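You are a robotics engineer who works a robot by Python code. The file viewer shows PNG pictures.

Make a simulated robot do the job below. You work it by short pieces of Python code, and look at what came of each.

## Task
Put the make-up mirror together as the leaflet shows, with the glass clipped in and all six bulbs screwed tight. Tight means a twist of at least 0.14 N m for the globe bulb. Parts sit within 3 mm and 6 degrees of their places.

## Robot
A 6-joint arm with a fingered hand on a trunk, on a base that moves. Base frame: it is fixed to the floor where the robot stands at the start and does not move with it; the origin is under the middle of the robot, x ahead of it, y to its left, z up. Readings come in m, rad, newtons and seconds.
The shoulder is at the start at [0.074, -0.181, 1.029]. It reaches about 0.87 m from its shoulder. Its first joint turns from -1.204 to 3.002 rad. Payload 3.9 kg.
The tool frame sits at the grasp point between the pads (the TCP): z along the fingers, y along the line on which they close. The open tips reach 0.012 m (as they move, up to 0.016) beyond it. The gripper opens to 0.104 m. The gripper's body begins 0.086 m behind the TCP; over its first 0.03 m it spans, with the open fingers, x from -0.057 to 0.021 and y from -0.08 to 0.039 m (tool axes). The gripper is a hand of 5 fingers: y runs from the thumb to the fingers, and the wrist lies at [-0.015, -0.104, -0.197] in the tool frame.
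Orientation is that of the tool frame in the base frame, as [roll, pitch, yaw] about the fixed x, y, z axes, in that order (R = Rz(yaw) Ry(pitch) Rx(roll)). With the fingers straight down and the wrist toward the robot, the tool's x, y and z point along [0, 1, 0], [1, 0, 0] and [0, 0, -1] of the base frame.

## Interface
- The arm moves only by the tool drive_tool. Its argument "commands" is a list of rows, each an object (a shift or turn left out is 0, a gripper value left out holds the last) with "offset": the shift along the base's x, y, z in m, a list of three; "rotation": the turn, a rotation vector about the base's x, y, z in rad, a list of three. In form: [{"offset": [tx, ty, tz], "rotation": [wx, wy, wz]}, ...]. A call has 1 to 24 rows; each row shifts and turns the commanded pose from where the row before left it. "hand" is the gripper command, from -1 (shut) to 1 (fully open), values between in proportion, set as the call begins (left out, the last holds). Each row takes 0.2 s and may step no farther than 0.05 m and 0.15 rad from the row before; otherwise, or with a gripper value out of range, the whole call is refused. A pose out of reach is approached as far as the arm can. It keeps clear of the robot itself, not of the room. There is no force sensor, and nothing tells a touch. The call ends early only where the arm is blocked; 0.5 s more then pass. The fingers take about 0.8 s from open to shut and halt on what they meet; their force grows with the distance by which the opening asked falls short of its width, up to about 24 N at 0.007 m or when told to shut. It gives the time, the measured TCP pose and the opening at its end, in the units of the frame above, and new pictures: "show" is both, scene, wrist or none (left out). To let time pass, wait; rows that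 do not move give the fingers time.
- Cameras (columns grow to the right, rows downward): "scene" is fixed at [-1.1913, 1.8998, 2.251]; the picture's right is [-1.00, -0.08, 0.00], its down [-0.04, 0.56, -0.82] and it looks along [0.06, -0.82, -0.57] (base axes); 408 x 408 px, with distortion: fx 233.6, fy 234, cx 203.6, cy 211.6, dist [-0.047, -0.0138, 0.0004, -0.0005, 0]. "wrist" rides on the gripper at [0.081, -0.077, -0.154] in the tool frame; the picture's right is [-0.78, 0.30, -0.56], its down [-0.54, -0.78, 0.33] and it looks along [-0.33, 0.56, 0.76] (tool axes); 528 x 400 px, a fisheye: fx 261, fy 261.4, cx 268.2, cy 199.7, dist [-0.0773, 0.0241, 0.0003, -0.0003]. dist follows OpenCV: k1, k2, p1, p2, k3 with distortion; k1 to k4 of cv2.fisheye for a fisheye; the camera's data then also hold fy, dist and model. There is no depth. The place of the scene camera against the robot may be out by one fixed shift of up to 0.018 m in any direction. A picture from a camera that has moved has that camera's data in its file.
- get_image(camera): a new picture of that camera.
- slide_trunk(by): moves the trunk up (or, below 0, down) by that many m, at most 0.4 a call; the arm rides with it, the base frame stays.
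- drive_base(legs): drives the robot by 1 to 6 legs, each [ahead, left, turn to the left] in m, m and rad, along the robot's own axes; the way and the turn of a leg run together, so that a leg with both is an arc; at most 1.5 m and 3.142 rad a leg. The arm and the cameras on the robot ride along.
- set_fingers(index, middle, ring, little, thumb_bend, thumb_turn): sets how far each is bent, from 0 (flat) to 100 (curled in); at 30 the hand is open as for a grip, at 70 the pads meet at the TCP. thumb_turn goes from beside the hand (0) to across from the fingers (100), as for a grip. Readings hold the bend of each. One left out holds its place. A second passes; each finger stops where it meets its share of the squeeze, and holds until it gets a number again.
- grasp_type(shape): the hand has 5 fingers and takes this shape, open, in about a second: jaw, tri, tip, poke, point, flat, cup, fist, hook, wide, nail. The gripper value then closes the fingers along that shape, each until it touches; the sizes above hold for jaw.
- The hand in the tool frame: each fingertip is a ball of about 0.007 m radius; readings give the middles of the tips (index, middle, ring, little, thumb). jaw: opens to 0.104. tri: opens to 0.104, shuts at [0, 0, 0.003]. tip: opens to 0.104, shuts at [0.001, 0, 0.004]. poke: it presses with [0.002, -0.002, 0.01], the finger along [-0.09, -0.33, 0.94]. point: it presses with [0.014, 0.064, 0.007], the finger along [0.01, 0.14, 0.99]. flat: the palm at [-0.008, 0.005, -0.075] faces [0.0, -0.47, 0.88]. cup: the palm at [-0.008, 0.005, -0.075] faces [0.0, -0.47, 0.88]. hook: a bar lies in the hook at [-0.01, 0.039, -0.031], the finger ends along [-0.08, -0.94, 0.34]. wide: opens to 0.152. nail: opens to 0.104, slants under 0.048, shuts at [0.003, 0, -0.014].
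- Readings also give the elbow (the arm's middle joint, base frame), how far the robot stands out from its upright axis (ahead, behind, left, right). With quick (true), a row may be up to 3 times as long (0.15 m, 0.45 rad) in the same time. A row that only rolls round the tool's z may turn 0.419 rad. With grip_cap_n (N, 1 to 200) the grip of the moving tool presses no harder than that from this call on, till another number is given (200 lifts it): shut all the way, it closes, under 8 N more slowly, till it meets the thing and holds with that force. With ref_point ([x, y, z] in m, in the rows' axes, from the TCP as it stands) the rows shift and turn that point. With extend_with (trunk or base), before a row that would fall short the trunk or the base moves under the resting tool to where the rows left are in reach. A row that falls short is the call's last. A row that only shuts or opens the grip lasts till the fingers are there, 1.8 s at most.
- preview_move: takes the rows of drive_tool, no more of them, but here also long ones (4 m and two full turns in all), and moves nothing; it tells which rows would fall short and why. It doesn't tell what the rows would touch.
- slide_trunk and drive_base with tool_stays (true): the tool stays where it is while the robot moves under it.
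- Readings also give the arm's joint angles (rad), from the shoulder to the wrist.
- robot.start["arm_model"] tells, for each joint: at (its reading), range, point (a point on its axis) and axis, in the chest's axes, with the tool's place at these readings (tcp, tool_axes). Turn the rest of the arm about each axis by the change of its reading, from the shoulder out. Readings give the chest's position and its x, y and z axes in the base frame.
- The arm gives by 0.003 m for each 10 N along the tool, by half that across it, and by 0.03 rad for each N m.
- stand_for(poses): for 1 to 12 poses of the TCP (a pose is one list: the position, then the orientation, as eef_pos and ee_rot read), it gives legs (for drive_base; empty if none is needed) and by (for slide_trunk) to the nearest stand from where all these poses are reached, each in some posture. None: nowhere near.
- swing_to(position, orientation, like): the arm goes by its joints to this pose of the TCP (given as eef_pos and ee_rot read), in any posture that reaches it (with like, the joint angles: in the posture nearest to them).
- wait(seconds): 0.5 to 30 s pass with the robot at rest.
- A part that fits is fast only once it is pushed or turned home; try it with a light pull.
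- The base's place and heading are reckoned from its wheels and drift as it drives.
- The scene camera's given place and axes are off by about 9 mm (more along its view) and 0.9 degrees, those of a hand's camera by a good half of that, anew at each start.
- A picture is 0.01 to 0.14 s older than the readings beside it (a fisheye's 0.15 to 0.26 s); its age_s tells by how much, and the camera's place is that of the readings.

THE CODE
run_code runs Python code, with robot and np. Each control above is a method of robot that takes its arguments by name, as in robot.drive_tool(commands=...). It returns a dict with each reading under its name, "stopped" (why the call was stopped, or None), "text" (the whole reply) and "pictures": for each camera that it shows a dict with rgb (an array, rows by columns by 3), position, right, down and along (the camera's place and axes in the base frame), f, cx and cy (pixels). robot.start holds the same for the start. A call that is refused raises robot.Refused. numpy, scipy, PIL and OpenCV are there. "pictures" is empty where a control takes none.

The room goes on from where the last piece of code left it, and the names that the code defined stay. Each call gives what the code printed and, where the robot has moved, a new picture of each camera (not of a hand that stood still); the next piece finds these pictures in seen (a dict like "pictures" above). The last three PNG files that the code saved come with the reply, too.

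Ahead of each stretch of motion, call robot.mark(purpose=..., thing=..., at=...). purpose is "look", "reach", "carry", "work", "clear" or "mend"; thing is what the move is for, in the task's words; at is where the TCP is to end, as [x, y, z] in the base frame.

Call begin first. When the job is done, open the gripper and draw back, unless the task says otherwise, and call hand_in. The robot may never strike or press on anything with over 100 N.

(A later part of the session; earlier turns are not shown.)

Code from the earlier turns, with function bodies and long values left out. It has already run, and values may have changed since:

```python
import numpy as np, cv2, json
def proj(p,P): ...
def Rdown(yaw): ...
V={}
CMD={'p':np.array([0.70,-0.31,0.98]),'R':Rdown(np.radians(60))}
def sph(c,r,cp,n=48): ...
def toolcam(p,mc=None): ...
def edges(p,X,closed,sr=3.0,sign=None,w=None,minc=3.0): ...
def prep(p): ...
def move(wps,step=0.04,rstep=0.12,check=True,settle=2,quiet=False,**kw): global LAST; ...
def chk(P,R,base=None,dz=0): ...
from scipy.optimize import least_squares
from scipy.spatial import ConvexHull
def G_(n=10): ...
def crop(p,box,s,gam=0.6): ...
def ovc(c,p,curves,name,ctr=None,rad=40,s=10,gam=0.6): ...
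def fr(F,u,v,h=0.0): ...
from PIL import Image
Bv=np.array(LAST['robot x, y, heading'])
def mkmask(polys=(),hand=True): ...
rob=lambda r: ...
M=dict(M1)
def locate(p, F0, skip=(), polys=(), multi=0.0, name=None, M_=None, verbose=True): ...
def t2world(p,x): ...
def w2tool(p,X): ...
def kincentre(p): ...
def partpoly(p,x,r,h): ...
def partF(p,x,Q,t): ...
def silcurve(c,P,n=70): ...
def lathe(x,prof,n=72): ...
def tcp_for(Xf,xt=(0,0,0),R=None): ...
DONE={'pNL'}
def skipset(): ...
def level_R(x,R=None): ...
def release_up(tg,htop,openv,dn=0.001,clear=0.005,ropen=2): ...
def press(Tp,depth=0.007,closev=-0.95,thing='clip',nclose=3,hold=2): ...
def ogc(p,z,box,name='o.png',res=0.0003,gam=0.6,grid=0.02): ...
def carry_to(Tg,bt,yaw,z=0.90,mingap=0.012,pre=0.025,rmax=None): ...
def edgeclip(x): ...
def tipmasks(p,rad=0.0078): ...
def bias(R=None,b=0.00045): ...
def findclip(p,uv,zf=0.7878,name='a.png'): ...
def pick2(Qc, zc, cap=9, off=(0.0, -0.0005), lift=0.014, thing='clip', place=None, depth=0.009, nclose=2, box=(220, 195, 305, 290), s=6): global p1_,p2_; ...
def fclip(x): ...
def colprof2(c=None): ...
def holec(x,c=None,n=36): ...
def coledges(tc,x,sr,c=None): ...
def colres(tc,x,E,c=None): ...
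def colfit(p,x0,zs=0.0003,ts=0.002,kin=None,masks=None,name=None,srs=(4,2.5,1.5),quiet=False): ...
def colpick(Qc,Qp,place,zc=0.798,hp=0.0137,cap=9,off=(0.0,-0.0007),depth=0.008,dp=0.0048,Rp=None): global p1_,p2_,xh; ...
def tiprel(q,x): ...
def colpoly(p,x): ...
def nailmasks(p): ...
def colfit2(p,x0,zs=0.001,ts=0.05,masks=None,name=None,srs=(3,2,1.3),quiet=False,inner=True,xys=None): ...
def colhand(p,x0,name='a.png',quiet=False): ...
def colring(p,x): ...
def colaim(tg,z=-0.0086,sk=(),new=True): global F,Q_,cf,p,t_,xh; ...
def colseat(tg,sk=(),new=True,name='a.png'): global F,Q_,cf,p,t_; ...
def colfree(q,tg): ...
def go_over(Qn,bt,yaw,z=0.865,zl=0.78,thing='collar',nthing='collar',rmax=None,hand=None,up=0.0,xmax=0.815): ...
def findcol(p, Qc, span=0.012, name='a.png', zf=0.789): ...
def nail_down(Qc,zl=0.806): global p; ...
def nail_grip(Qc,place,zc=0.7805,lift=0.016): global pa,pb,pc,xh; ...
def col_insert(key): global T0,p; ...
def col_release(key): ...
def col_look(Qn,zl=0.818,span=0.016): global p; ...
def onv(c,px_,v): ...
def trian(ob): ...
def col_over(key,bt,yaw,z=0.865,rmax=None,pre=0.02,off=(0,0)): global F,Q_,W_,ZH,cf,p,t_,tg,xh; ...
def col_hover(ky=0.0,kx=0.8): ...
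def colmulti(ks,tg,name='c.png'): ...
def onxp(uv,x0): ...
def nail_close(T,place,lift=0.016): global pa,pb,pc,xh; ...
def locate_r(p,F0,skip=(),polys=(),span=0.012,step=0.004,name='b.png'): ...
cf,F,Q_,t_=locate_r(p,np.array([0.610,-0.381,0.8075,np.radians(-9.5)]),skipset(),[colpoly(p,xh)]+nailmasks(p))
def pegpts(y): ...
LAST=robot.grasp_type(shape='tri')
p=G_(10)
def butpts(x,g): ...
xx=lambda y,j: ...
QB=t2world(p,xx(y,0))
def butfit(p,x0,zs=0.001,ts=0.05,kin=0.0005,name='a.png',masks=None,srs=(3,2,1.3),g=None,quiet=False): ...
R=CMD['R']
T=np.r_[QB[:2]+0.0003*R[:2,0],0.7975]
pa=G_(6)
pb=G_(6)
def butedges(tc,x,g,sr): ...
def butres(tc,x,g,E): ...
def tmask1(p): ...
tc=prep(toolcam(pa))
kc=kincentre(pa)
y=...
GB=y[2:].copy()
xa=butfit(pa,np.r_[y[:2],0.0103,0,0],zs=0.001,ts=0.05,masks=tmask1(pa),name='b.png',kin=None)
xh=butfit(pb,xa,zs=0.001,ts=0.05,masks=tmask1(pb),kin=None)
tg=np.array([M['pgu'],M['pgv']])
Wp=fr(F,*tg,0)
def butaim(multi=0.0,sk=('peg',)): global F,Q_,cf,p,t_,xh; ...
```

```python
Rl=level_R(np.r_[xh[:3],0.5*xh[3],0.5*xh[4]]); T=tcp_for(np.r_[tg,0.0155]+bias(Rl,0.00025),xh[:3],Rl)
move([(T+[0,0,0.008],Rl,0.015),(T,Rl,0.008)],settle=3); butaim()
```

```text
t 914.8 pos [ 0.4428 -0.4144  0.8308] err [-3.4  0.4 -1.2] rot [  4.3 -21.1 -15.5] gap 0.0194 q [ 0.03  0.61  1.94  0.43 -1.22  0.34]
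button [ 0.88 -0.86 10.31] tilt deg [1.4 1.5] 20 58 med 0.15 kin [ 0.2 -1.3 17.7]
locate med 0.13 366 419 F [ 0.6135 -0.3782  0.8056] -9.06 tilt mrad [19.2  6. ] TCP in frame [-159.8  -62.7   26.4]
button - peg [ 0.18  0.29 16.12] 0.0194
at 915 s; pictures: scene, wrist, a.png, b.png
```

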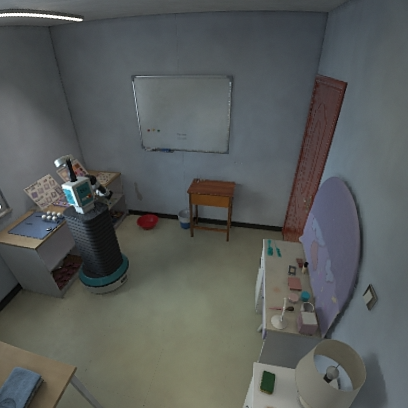

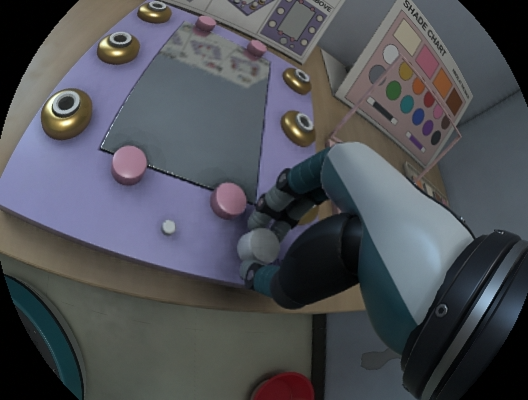

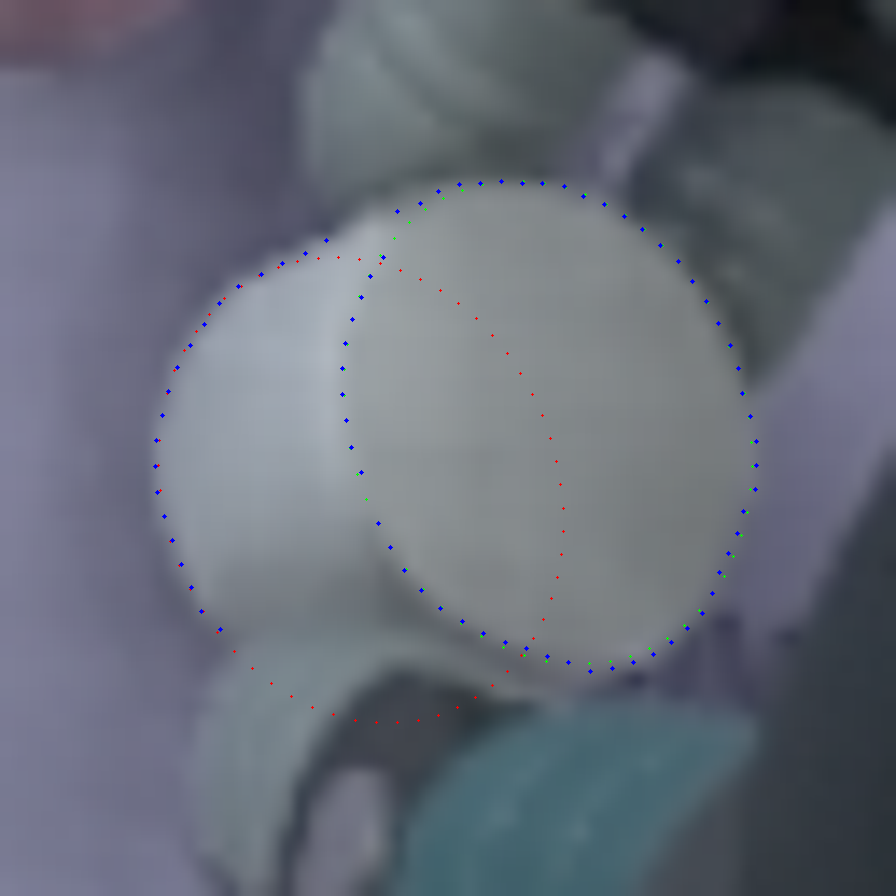

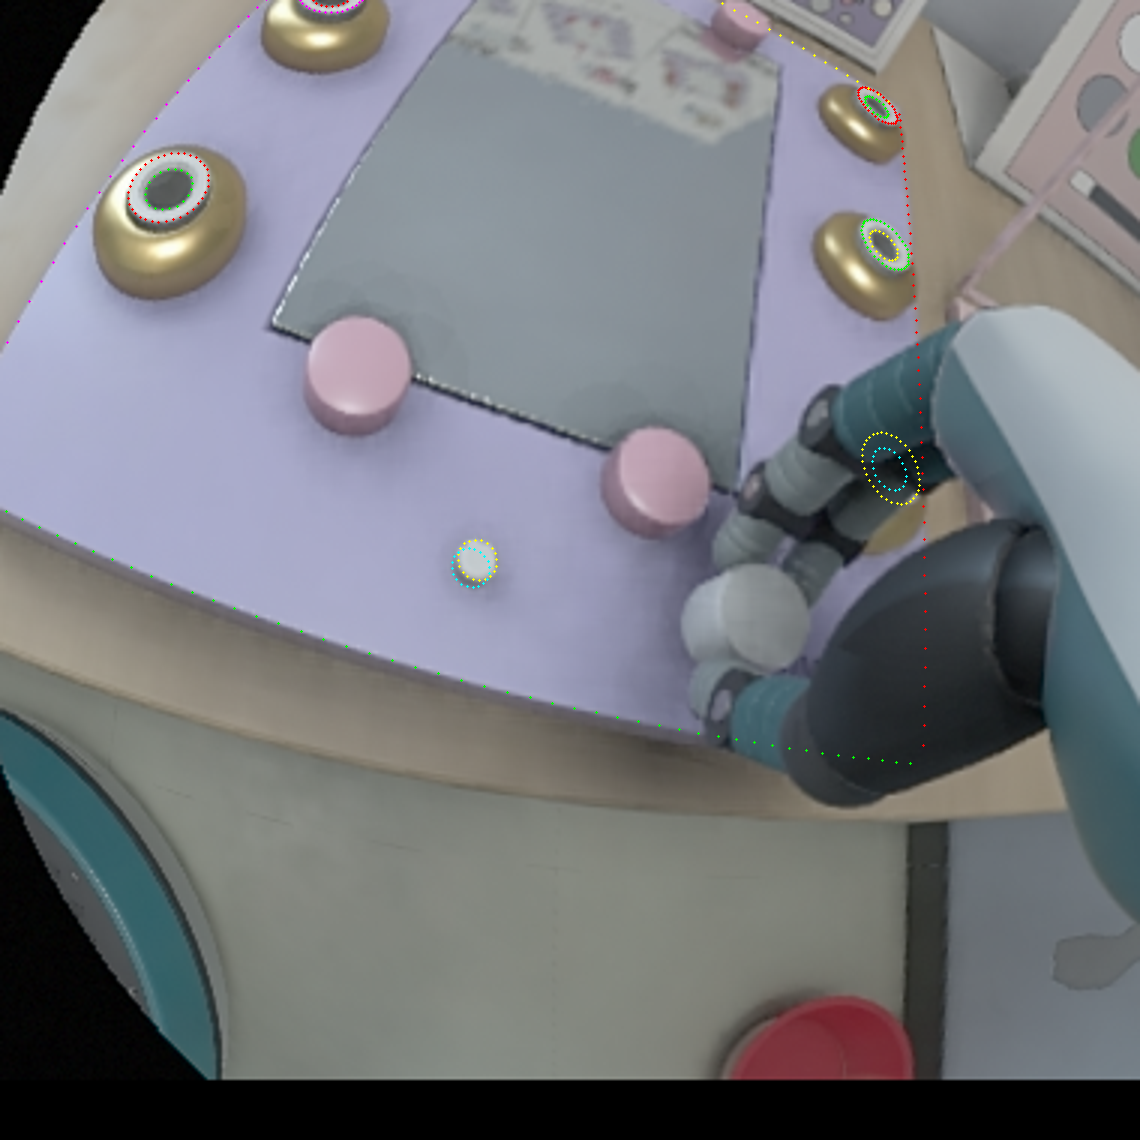

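```python
T0=tcp_for(np.r_[tg,0]+bias(CMD['R'],0.00025),xh[:3])
move([(T0+[0,0,0.0145],None),(T0+[0,0,0.0065],None,0.002)],settle=2); butaim()
```

```text
t 916.3 pos [ 0.4445 -0.4126  0.8228] err [-1.1  2.3  0.4] rot [  4.3 -21.1 -15.5] gap 0.0194 q [ 0.02  0.6   1.92  0.42 -1.2   0.33]
button [ 1.86 -0.82  9.86] tilt deg [1.2 5. ] 21 58 med 0.18 kin [ 0.5 -1.2 17.7]
locate med 0.11 327 369 F [ 0.614  -0.3782  0.8047] -9.0 tilt mrad [18.5  6.8] TCP in frame [-160.8  -62.7   17.7]
button - peg [-0.5   1.21  7.8 ] 0.0194
at 916 s; pictures: scene, wrist, a.png, b.png
```

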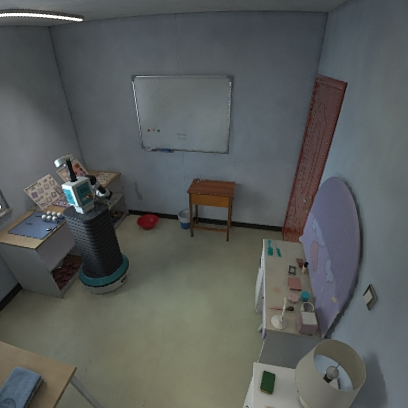

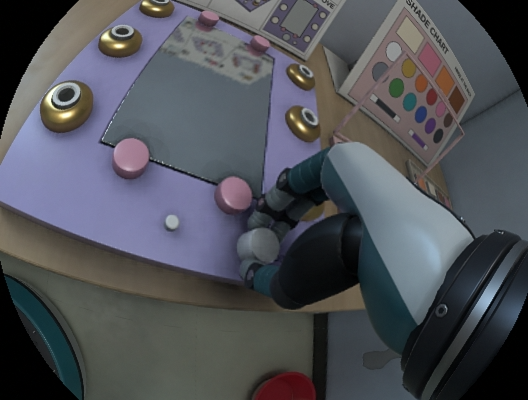

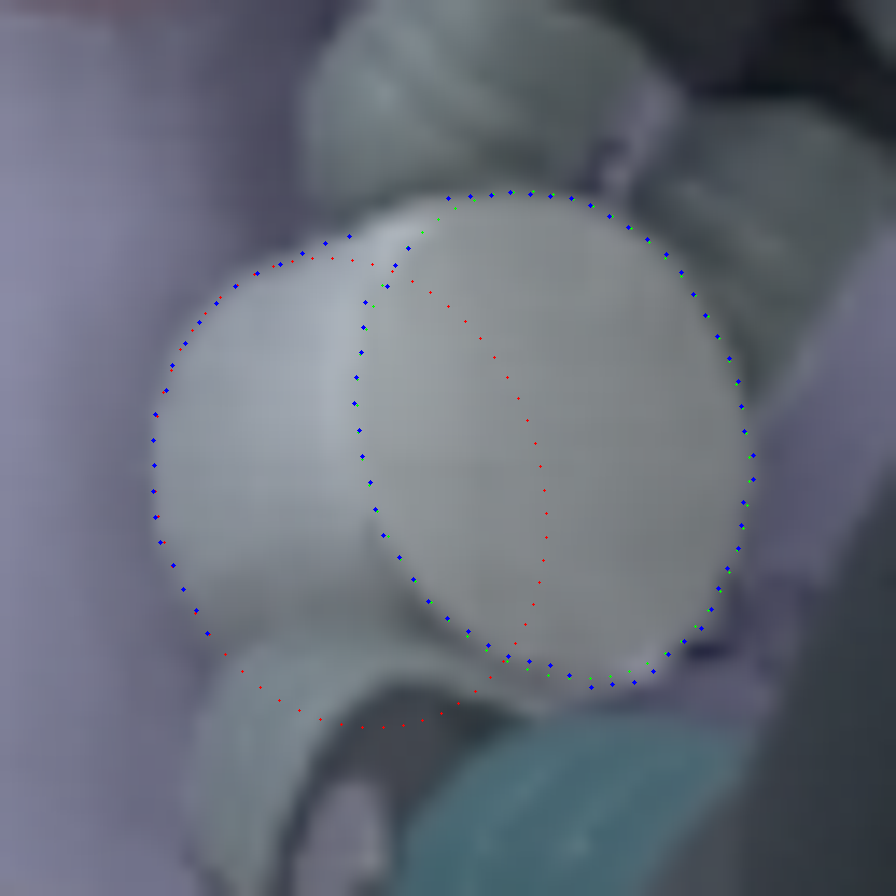

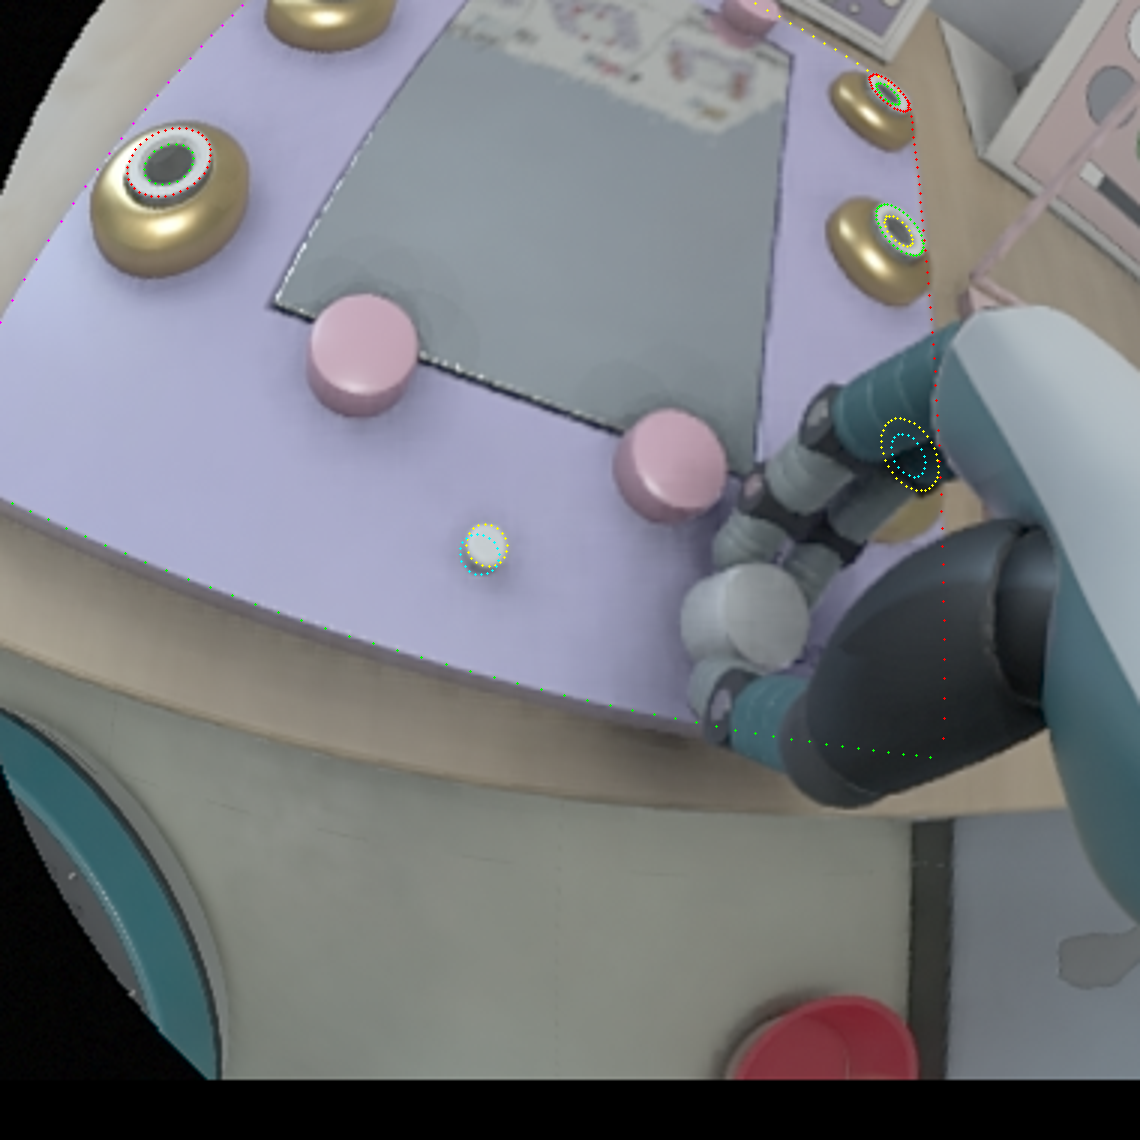

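```python
T0=T0+0.0009*CMD['R'][:,0]*[1,1,0]
move([(T0+[0,0,0.006],None),(T0+[0,0,-0.0005],None,0.0022)],settle=2); butaim()
```

```text
t 917.6 pos [ 0.4442 -0.4129  0.816 ] err [-1.8  1.2  0.6] rot [  4.  -26.5 -14.5] gap 0.0191 q [ 0.02  0.59  1.9   0.41 -1.18  0.32]
button [ 1.57 -1.48  9.08] tilt deg [2.  1.3] 21 49 med 0.16 kin [ 0.9 -1.3 17.7]
locate med 0.18 232 308 F [ 0.6139 -0.3778  0.8037] -9.14 tilt mrad [18.6  7.9] TCP in frame [-160.2  -62.6   11.6]
button - peg [-0.58  1.23  2.55] 0.0191
at 918 s; pictures: scene, wrist, a.png, b.png
```

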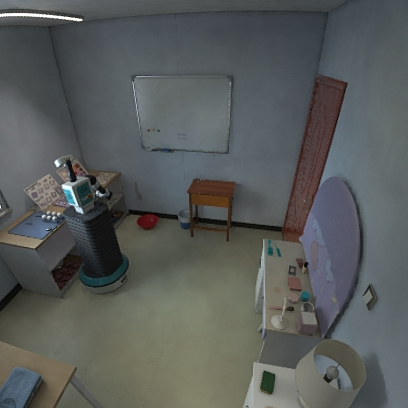

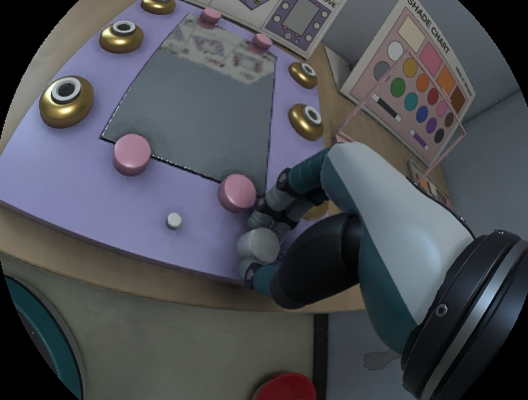

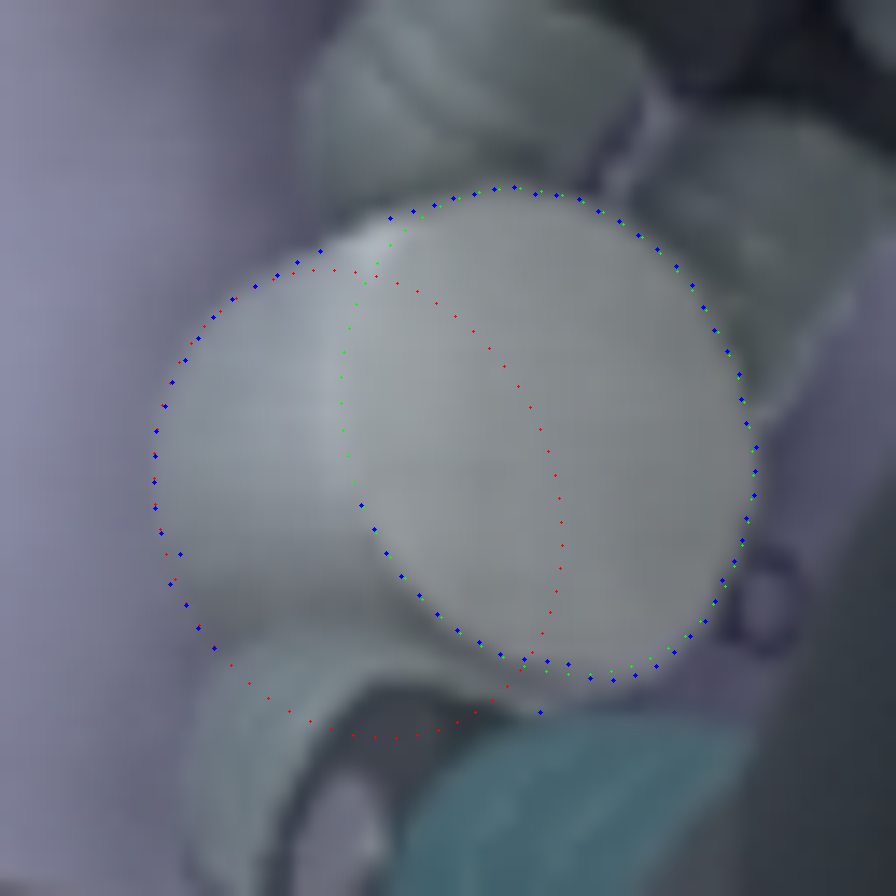

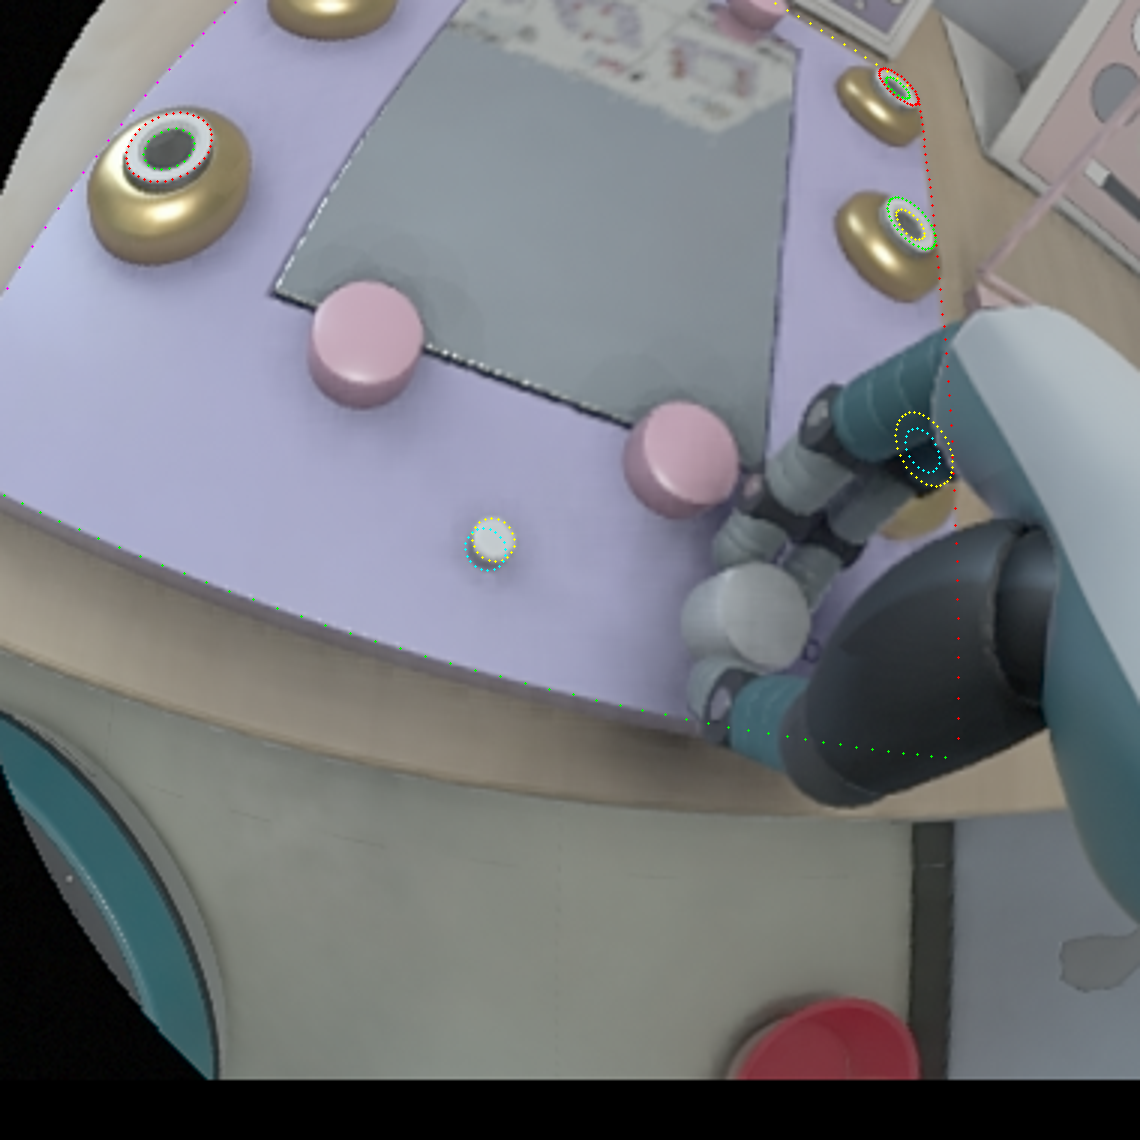

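```python
Tp=release_up(tg,0.0185,-0.46,dn=0.0,clear=0.006)
def topseat(prof_fit,H,name='a.png'):
    global p,cf,F,Q_,t_
    p=G_(10); X=np.r_[tg,0]; xt=w2tool(p,Q_@X+t_)
    cf,F,Q_,t_=locate(p,F,skip=skipset()+('peg',),polys=[partpoly(p,xt,0.0125,0.0172)]); xt=w2tool(p,Q_@X+t_)
    n_=p['cR'].T@(-Q_[:,2]); tl=np.r_[-n_[1],n_[0]]
    a=butfit(p,np.r_[xt,tl],zs=0.00005,ts=0.002,masks=tmask1(p),kin=None,name=name,quiet=True,srs=(4,2.5,1.3)); m=butfit.med
    b=butfit(p,a,zs=0.004,ts=0.05,masks=tmask1(p),kin=None,name=None,quiet=True)
    print('if down',np.round((partF(p,a,Q_,t_)-X)*1000,2),round(m,2),'free',np.round((partF(p,b,Q_,t_)-X)*1000,2),np.round(np.degrees(b[3:]-tl),1),round(butfit.med,2))
topseat(None,0); pS=p
Tp=tcp_for(np.r_[tg,0.0172],(0,0.001,0.0105))
press(Tp,depth=0.0075,thing='button')
move([(Tp+[0,0,0.007],None,0.007)],settle=1,quiet=True)
move([],check=False,settle=3,hand=-0.46,grip_cap_n=200)
topseat(None,0,name='b.png')
Image.fromarray(np.hstack([np.array(crop(q,(205,205,295,295),7,0.6)) for q in (pS,p)])).save('c.png')
```

```text
t 920.7 pos [ 0.4439 -0.4119  0.8383] err [-1.2  1.  -0.4] rot [  4.6 -18.3 -13.7] gap 0.0288 q [ 0.03  0.63  1.96  0.45 -1.24  0.36]
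locate med 0.15 391 433 F [ 0.6131 -0.3779  0.8049] -9.01 tilt mrad [14.5  5.1] TCP in frame [-161.   -61.1   33.9]
if down [ 0.71 -0.47  0.01] 0.23 free [ 1.66 -1.52 -1.14] [-2.2 -1.7] 0.17
t 924.4 pos [ 0.4432 -0.4135  0.833 ] err [-1.1 -0.1  7.9] rot [ -1.9 -27.4 -11.7] gap 0.0024 q [ 0.02  0.63  1.94  0.44 -1.21  0.35]
t 926.9 pos [ 0.4413 -0.4139  0.8389] err [-3.  -0.5 -0.7] rot [  3.2 -18.8 -14.7] gap 0.0263 q [ 0.02  0.65  1.96  0.46 -1.24  0.36]
locate med 0.15 395 434 F [ 0.6145 -0.3778  0.8051] -9.0 tilt mrad [14.3  5.6] TCP in frame [-163.   -62.1   34.5]
if down [ 0.72 -0.25  0.01] 0.21 free [-2.14  2.01  4.95] [ 3.4 -2.7] 0.17
at 927 s; pictures: scene, wrist, a.png, b.png, c.png
```

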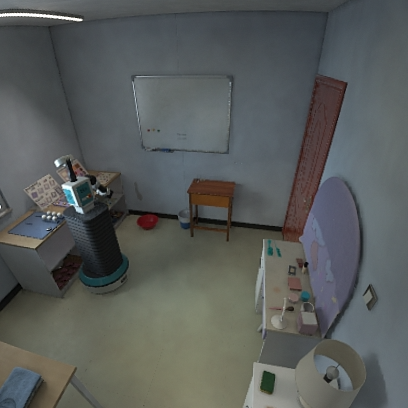

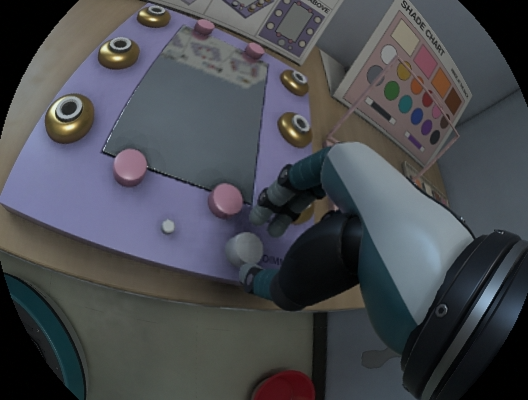

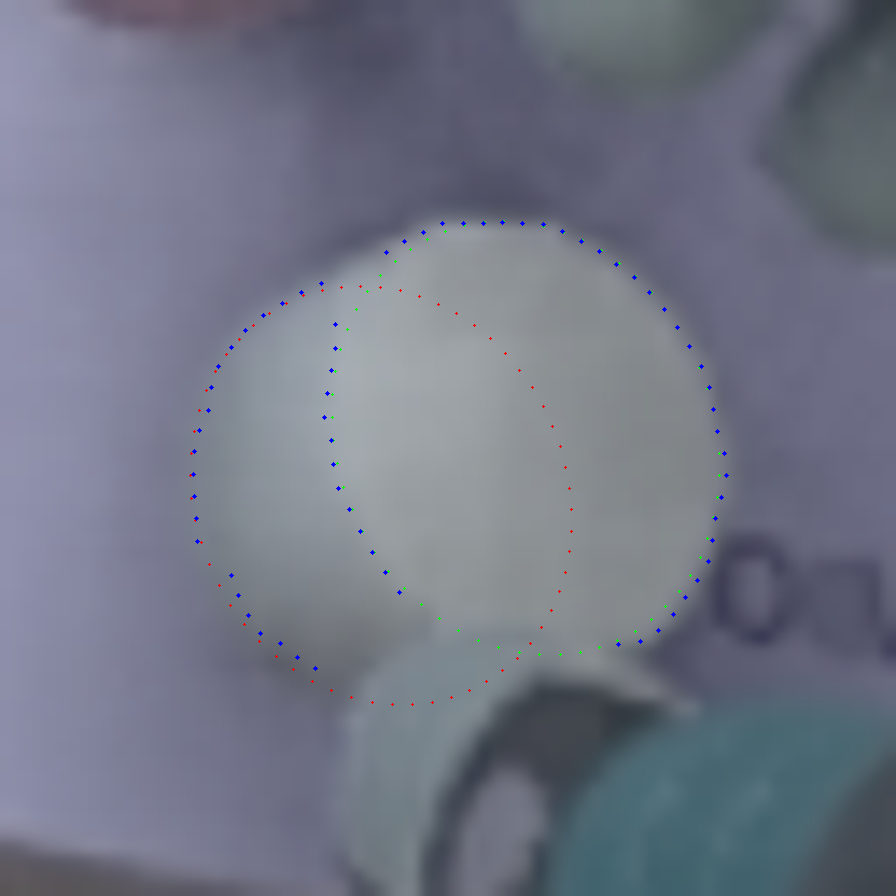

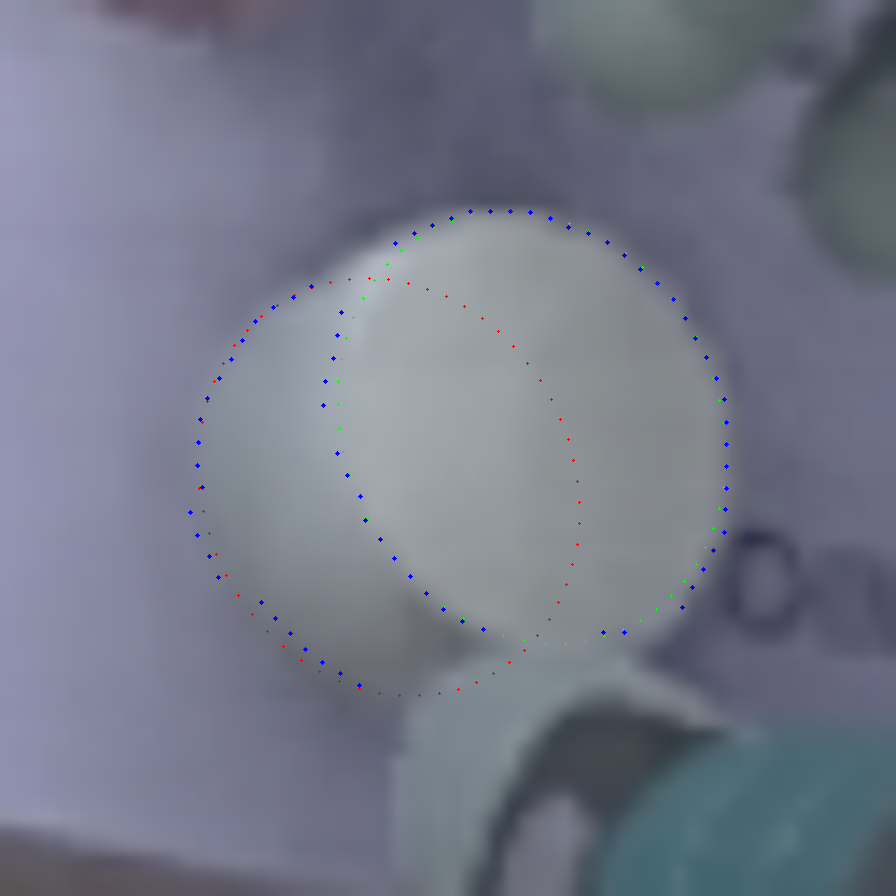

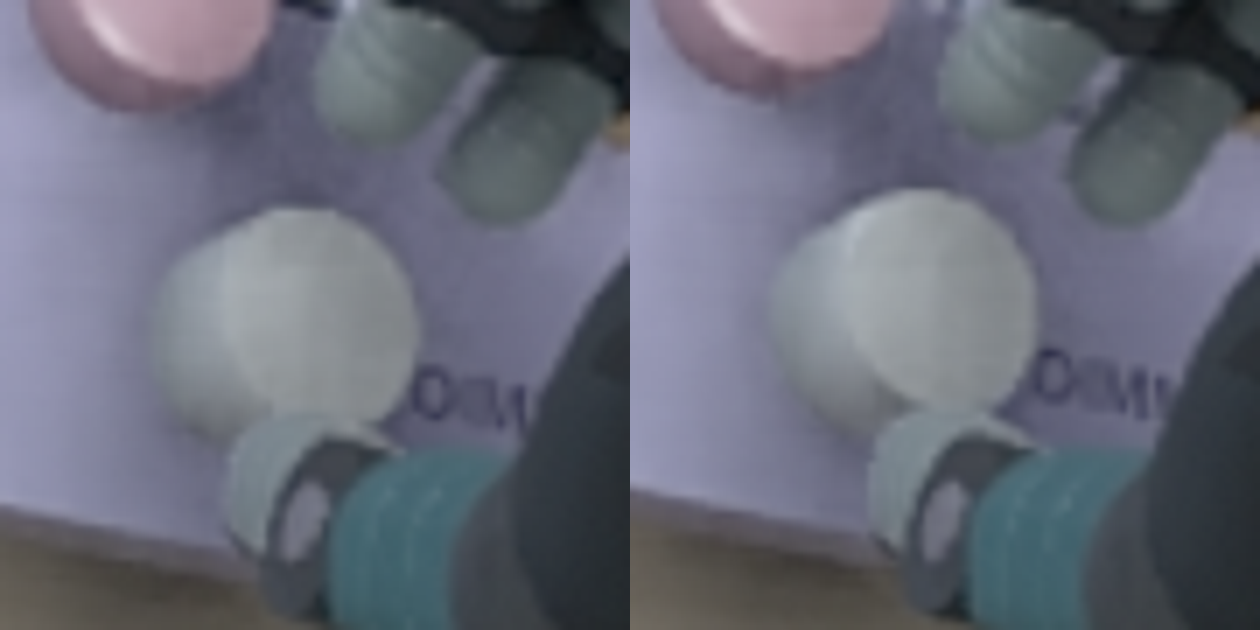

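```python
def pulltest(tg,hball,cap,openv,thing,up=0.005,box=(205,195,305,295),s=6):
    global pa,pb
    T=tcp_for(np.r_[tg,hball],(0.0005,-0.0005,0.0035))
    robot.mark(purpose='work',thing=thing,at=list(T))
    move([(T,None,0.007)],settle=1,quiet=True)
    move([],check=False,settle=3,hand=-1,grip_cap_n=cap); pa=G_(6)
    move([(T+[0,0,up],None,0.0025)],settle=2); pb=G_(6)
    Image.fromarray(np.hstack([np.array(crop(q,box,s,0.6)) for q in (pa,pb)])).save('c.png')
pulltest(tg,0.009,4,-0.46,'button')
xa=butfit(pa,np.r_[0.0005,-0.0005,0.0125,0,0],zs=0.003,ts=0.01,masks=tmask1(pa),name=None); xb=butfit(pb,np.r_[0.0005,-0.0005,0.015,0,0],zs=0.004,ts=0.01,masks=tmask1(pb),srs=(6,4,2,1.3))
```

```text
t 930.0 pos [ 0.444  -0.4149  0.8175] err [-2.8 -0.4 -0.1] rot [  5.9 -15.6 -14.7] gap 0.0175 q [ 0.02  0.6   1.9   0.43 -1.19  0.32]
t 931.2 pos [ 0.4442 -0.414   0.8201] err [-2.6  0.5 -2.5] rot [  5.9 -15.6 -14.7] gap 0.0176 q [ 0.02  0.6   1.91  0.43 -1.2   0.33]
button [ 1.17 -0.28 10.83] tilt deg [ 0.2 -0.8] 19 50 med 0.17 kin [ 0.4 -1.  18.1]
button [ 0.95 -0.78 13.12] tilt deg [ 0.3 -0.4] 20 50 med 0.23 kin [ 0.5 -1.8 18.8]
at 931 s; pictures: scene, wrist, c.png, a.png
```

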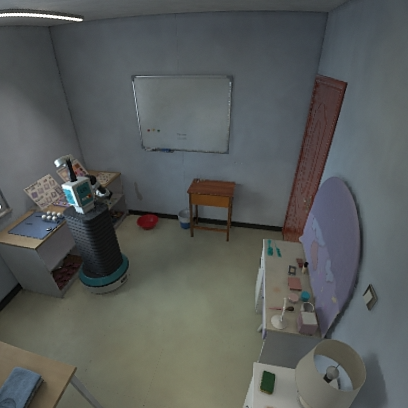

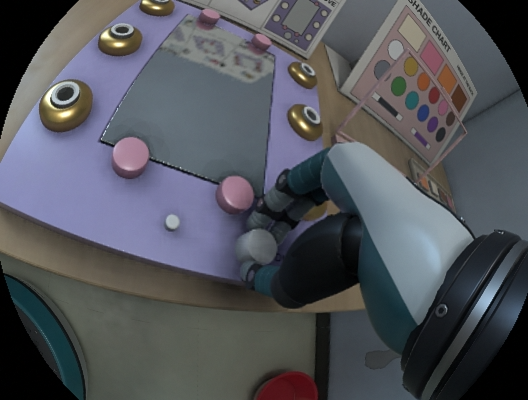

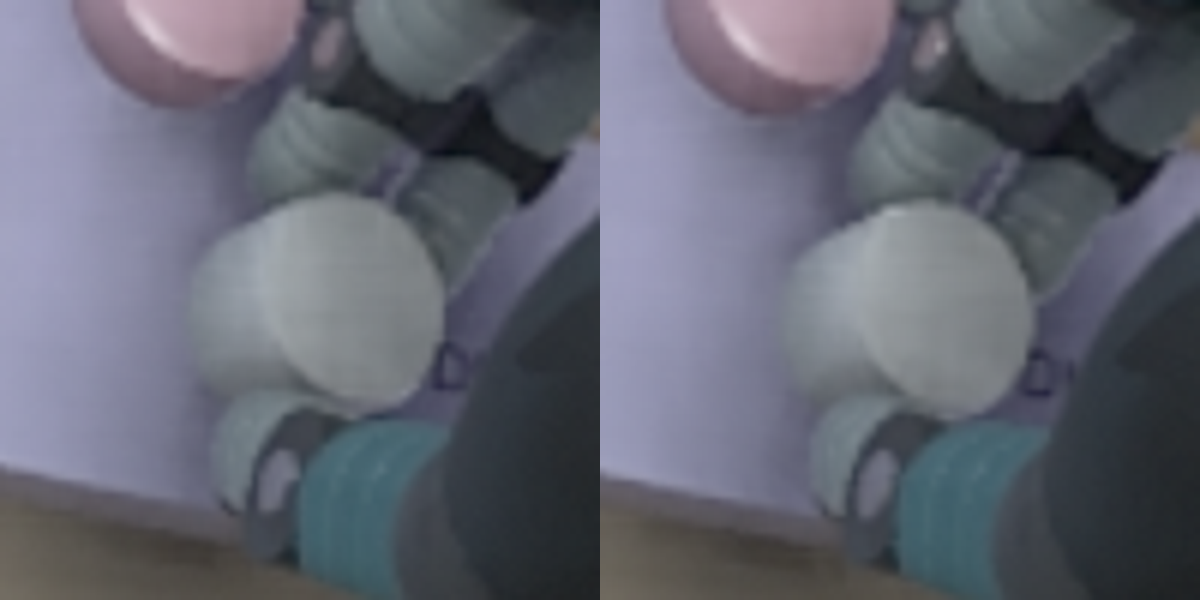

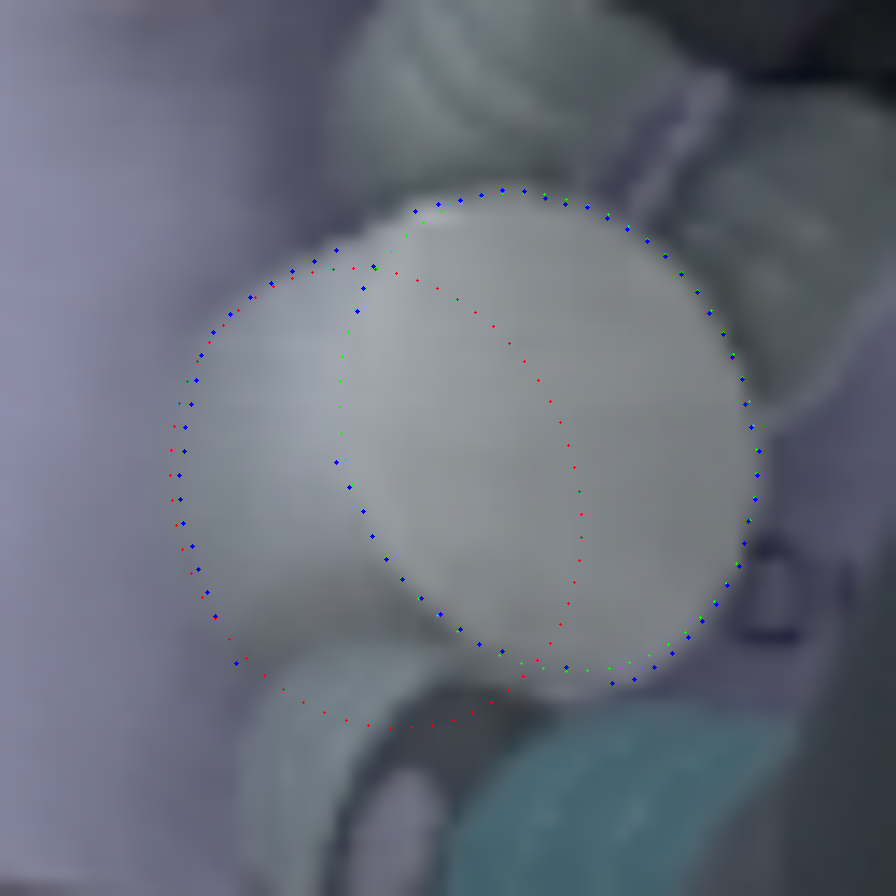

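```python
DONE.add('peg')
ogc(V[362],0.790,(0.44,0.72,-0.10,0.28),'o.png',res=0.0004); ogc(V[264],0.790,(0.44,0.72,0.06,0.34),'b.png',res=0.0004)
QK=np.array([0.532,0.158,0.789]); Ws=fr(F,M['shu'],0,0)
for b0 in ((0.0,0.08),(-0.03,0.06),(0.03,0.05)):
    for th in (0.6,0.75,0.9): print(b0,th,[(y,float(chk(np.r_[QK[:2],0.795],Rdown(np.radians(y)),(*b0,th))[0]),float(chk(np.r_[QK[:2],0.895],Rdown(np.radians(y)),(*b0,th))[0])) for y in (30,50,70,85)])
    for th in (-0.1,0.0,0.1): print('  shaft',th,[(y,float(chk(Ws+[0,0,0.01],Rdown(np.radians(y)),(*b0,th))[0]),float(chk(np.r_[Ws[:2],0.895],Rdown(np.radians(y)),(*b0,th))[0])) for y in (-10,5)])
```

```text
(0.0, 0.08) 0.6 [(30, 0.12, 0.17), (50, 0.26, 0.33), (70, 0.38, 0.34), (85, 0.45, 0.3)]
(0.0, 0.08) 0.75 [(30, 0.3, 0.36), (50, 0.46, 0.35), (70, 0.6, 0.4), (85, 0.67, 0.48)]
(0.0, 0.08) 0.9 [(30, 0.47, 0.24), (50, 0.47, -1.0), (70, 0.51, -1.0), (85, 0.52, -1.0)]
  shaft -0.1 [(-10, 0.63, 0.59), (5, 0.71, 0.64)]
  shaft 0.0 [(-10, 0.72, 0.56), (5, 0.66, 0.45)]
  shaft 0.1 [(-10, 0.48, -1.0), (5, 0.38, -1.0)]
(-0.03, 0.06) 0.6 [(30, 0.16, 0.19), (50, 0.28, 0.34), (70, 0.39, 0.35), (85, 0.45, 0.29)]
(-0.03, 0.06) 0.75 [(30, 0.33, 0.4), (50, 0.46, 0.48), (70, 0.58, 0.53), (85, 0.64, 0.49)]
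(-0.03, 0.06) 0.9 [(30, 0.53, 0.37), (50, 0.58, 0.37), (70, 0.63, 0.31), (85, 0.64, 0.3)]
  shaft -0.1 [(-10, 0.54, 0.54), (5, 0.63, 0.57)]
  shaft 0.0 [(-10, 0.68, 0.63), (5, 0.77, 0.67)]
  shaft 0.1 [(-10, 0.67, 0.42), (5, 0.58, 0.28)]
(0.03, 0.05) 0.6 [(30, -0.03, -0.02), (50, 0.1, 0.14), (70, 0.24, 0.27), (85, 0.32, 0.22)]
(0.03, 0.05) 0.75 [(30, 0.14, 0.19), (50, 0.29, 0.33), (70, 0.44, 0.35), (85, 0.53, 0.42)]
(0.03, 0.05) 0.9 [(30, 0.33, 0.23), (50, 0.43, 0.21), (70, 0.46, 0.25), (85, 0.51, 0.26)]
  shaft -0.1 [(-10, 0.58, 0.49), (5, 0.66, 0.51)]
  shaft 0.0 [(-10, 0.57, 0.41), (5, 0.6, 0.3)]
  shaft 0.1 [(-10, 0.44, -1.0), (5, 0.27, -1.0)]
at 931 s; pictures: o.png, b.png
```

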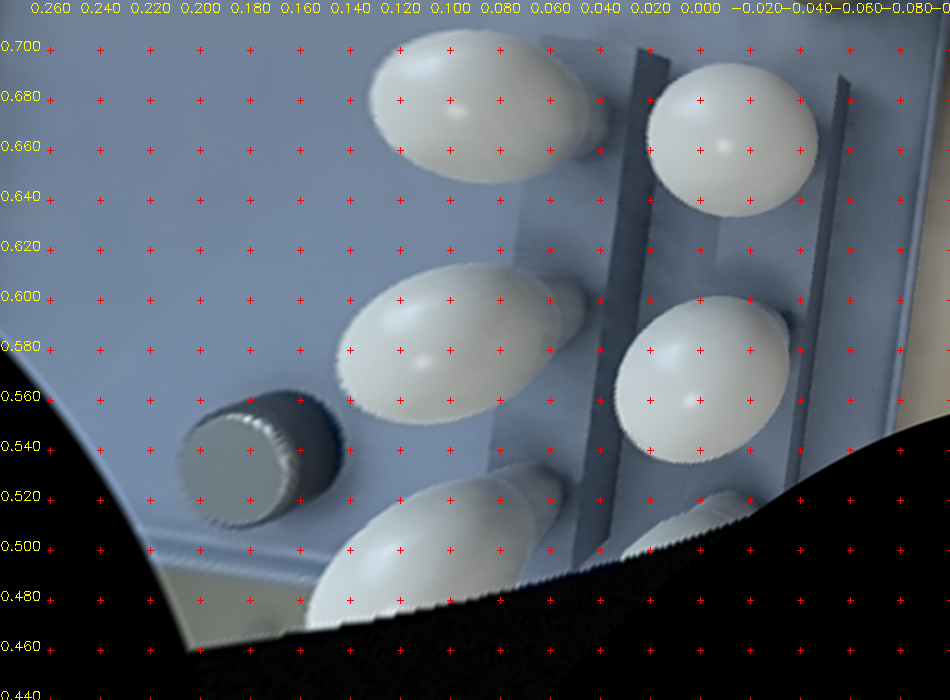

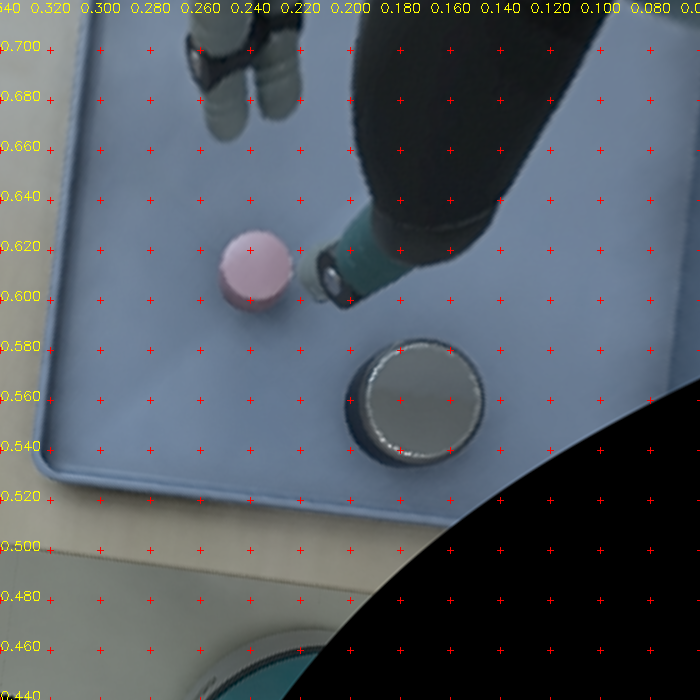

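```python
QK=np.array([0.538,0.163,0.789])
robot.mark(purpose='clear',thing='button',at=list(CMD['p']+[0,0,0.03]))
move([],check=False,settle=2,hand=-0.46,grip_cap_n=200,quiet=True)
move([(CMD['p']+[0,0,0.024],None,0.012)],settle=0,quiet=True)
go_over(QK,(-0.02,0.07,0.82),40,z=0.895,zl=0.797,nthing='knob',hand=0.1,up=0.01)
R=Rdown(np.radians(40)); move([(np.r_[QK[:2],0.842],R,0.02)],settle=3)
p=G_(10); ogc(p,0.790,(0.46,0.64,0.07,0.25),'o.png',res=0.00025); print(np.round(np.array(LAST['fingertips'])*1000,1))
```

```text
margins 0.4 0.5 start [ 0.449 -0.375  0.895] x max by the leaflet 0.582
t 937.8 stopped None pos [0.5348 0.1613 0.8928] rot [ 3.128 -0.011  2.251] gap 0.0559 q [ 0.08  0.6   0.    2.14  0.4  -1.46  0.43] bend [48.0, 48.0, 95.0, 96.0, 48.0, 100.0]
base [-0.025, 0.0733, 0.82] [0.516, 0.325, 0.292, 0.444]
ridden cmd - reading [-1.8  5.   2.2] [-17.1   3.5  18. ] None
t 939.6 pos [0.5412 0.1557 0.8413] err [ 3.2 -7.3 -0.7] rot [ 18.7  -2.2 -19. ] gap 0.0559 q [ 0.02  0.53  2.03  0.35 -1.32  0.37]
[[  8.7  35.2   3.3]
 [ -9.3  35.5   4.1]
 [-25.3  -7.2 -54.7]
 [-35.9  -8.4 -61.9]
 [ -0.2 -35.7   2.7]]
at 940 s; pictures: scene, wrist, o.png
```

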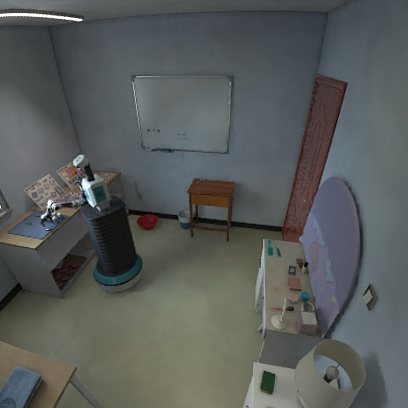

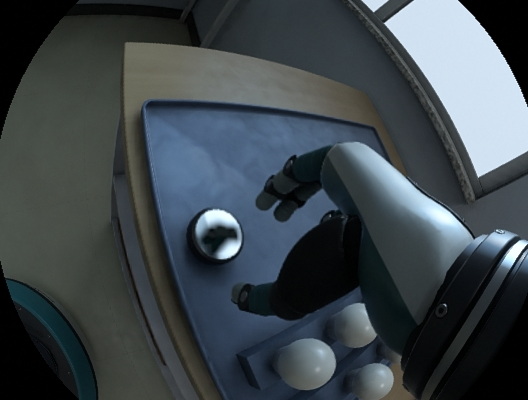

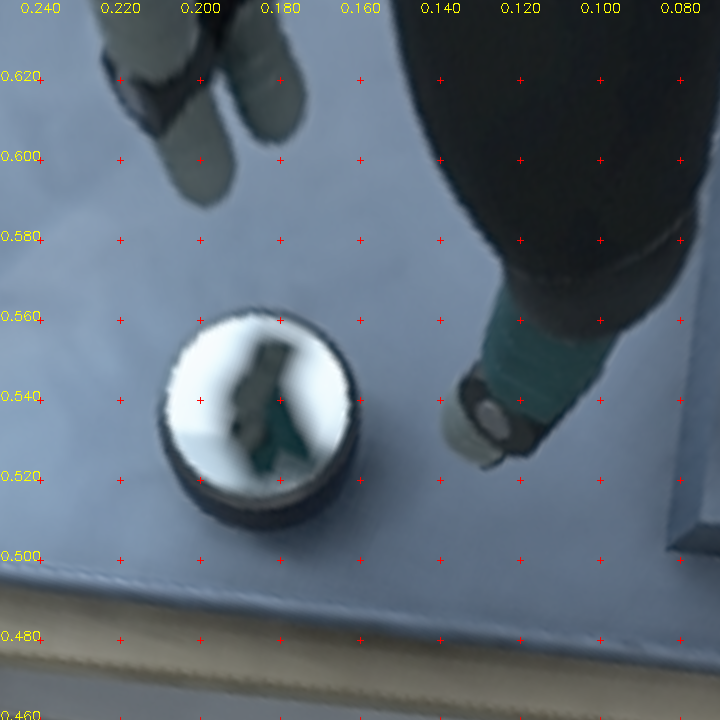

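```python
def knpts(x,g): return lathe(x,[(g[0],0),(g[0],g[1]),(g[2],g[3])])
def knedges(tc,x,g,sr):
    S=silcurve(tc,knpts(x,g),100); i,e,n,st=edges(tc,S,True,sr,w=(0.3,0.3,0.4),minc=2.0); return e,n
def knres(tc,x,g,E): return (proj(tc,knpts(x,g))@E[1].T).max(0)-np.sum(E[0]*E[1],1)
views=[]
for q,X in ((p,(0.531,0.185,0.7885)),(V[362],(0.540,0.165,0.788)),(V[264],(0.557,0.178,0.788))):
    tc=prep(toolcam(q)); tc['mask']=mkmask([],hand=False); views.append([tc,np.r_[w2tool(q,X),0,0],q])
g_=np.array([0.0235,0.0133,0.0215,0.0155]); y=np.r_[g_,np.concatenate([v[1][:2] for v in views])]
xx=lambda y,j: np.r_[y[4+2*j:6+2*j],views[j][1][2:]]
for sr in (4,2.5,1.5,1.2):
    Es=[knedges(v[0],xx(y,j),y[:4],sr) for j,v in enumerate(views)]
    f=lambda y: np.concatenate([knres(v[0],xx(y,j),y[:4],Es[j]) for j,v in enumerate(views)])
    y=least_squares(lambda y: np.r_[rob(f(y)/0.3),(y[:4]-g_)/0.001],y,x_scale=0.001).x
print(np.round(y[:4]*1000,2),np.median(np.abs(f(y))),t2world(p,xx(y,0)))
Image.fromarray(np.hstack([ovc(v[0],v[2],[silcurve(v[0],knpts(xx(y,j),y[:4]),100)],None,rad=38,s=7) for j,v in enumerate(views)])).save('c.png')
GK=y[:4].copy(); QK=t2world(p,xx(y,0)); pKn=p
```

```text
[24.5  11.76 20.62 13.88] 0.19552468974970338 [0.5322 0.1847 0.7885]
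at 940 s; pictures: c.png
```

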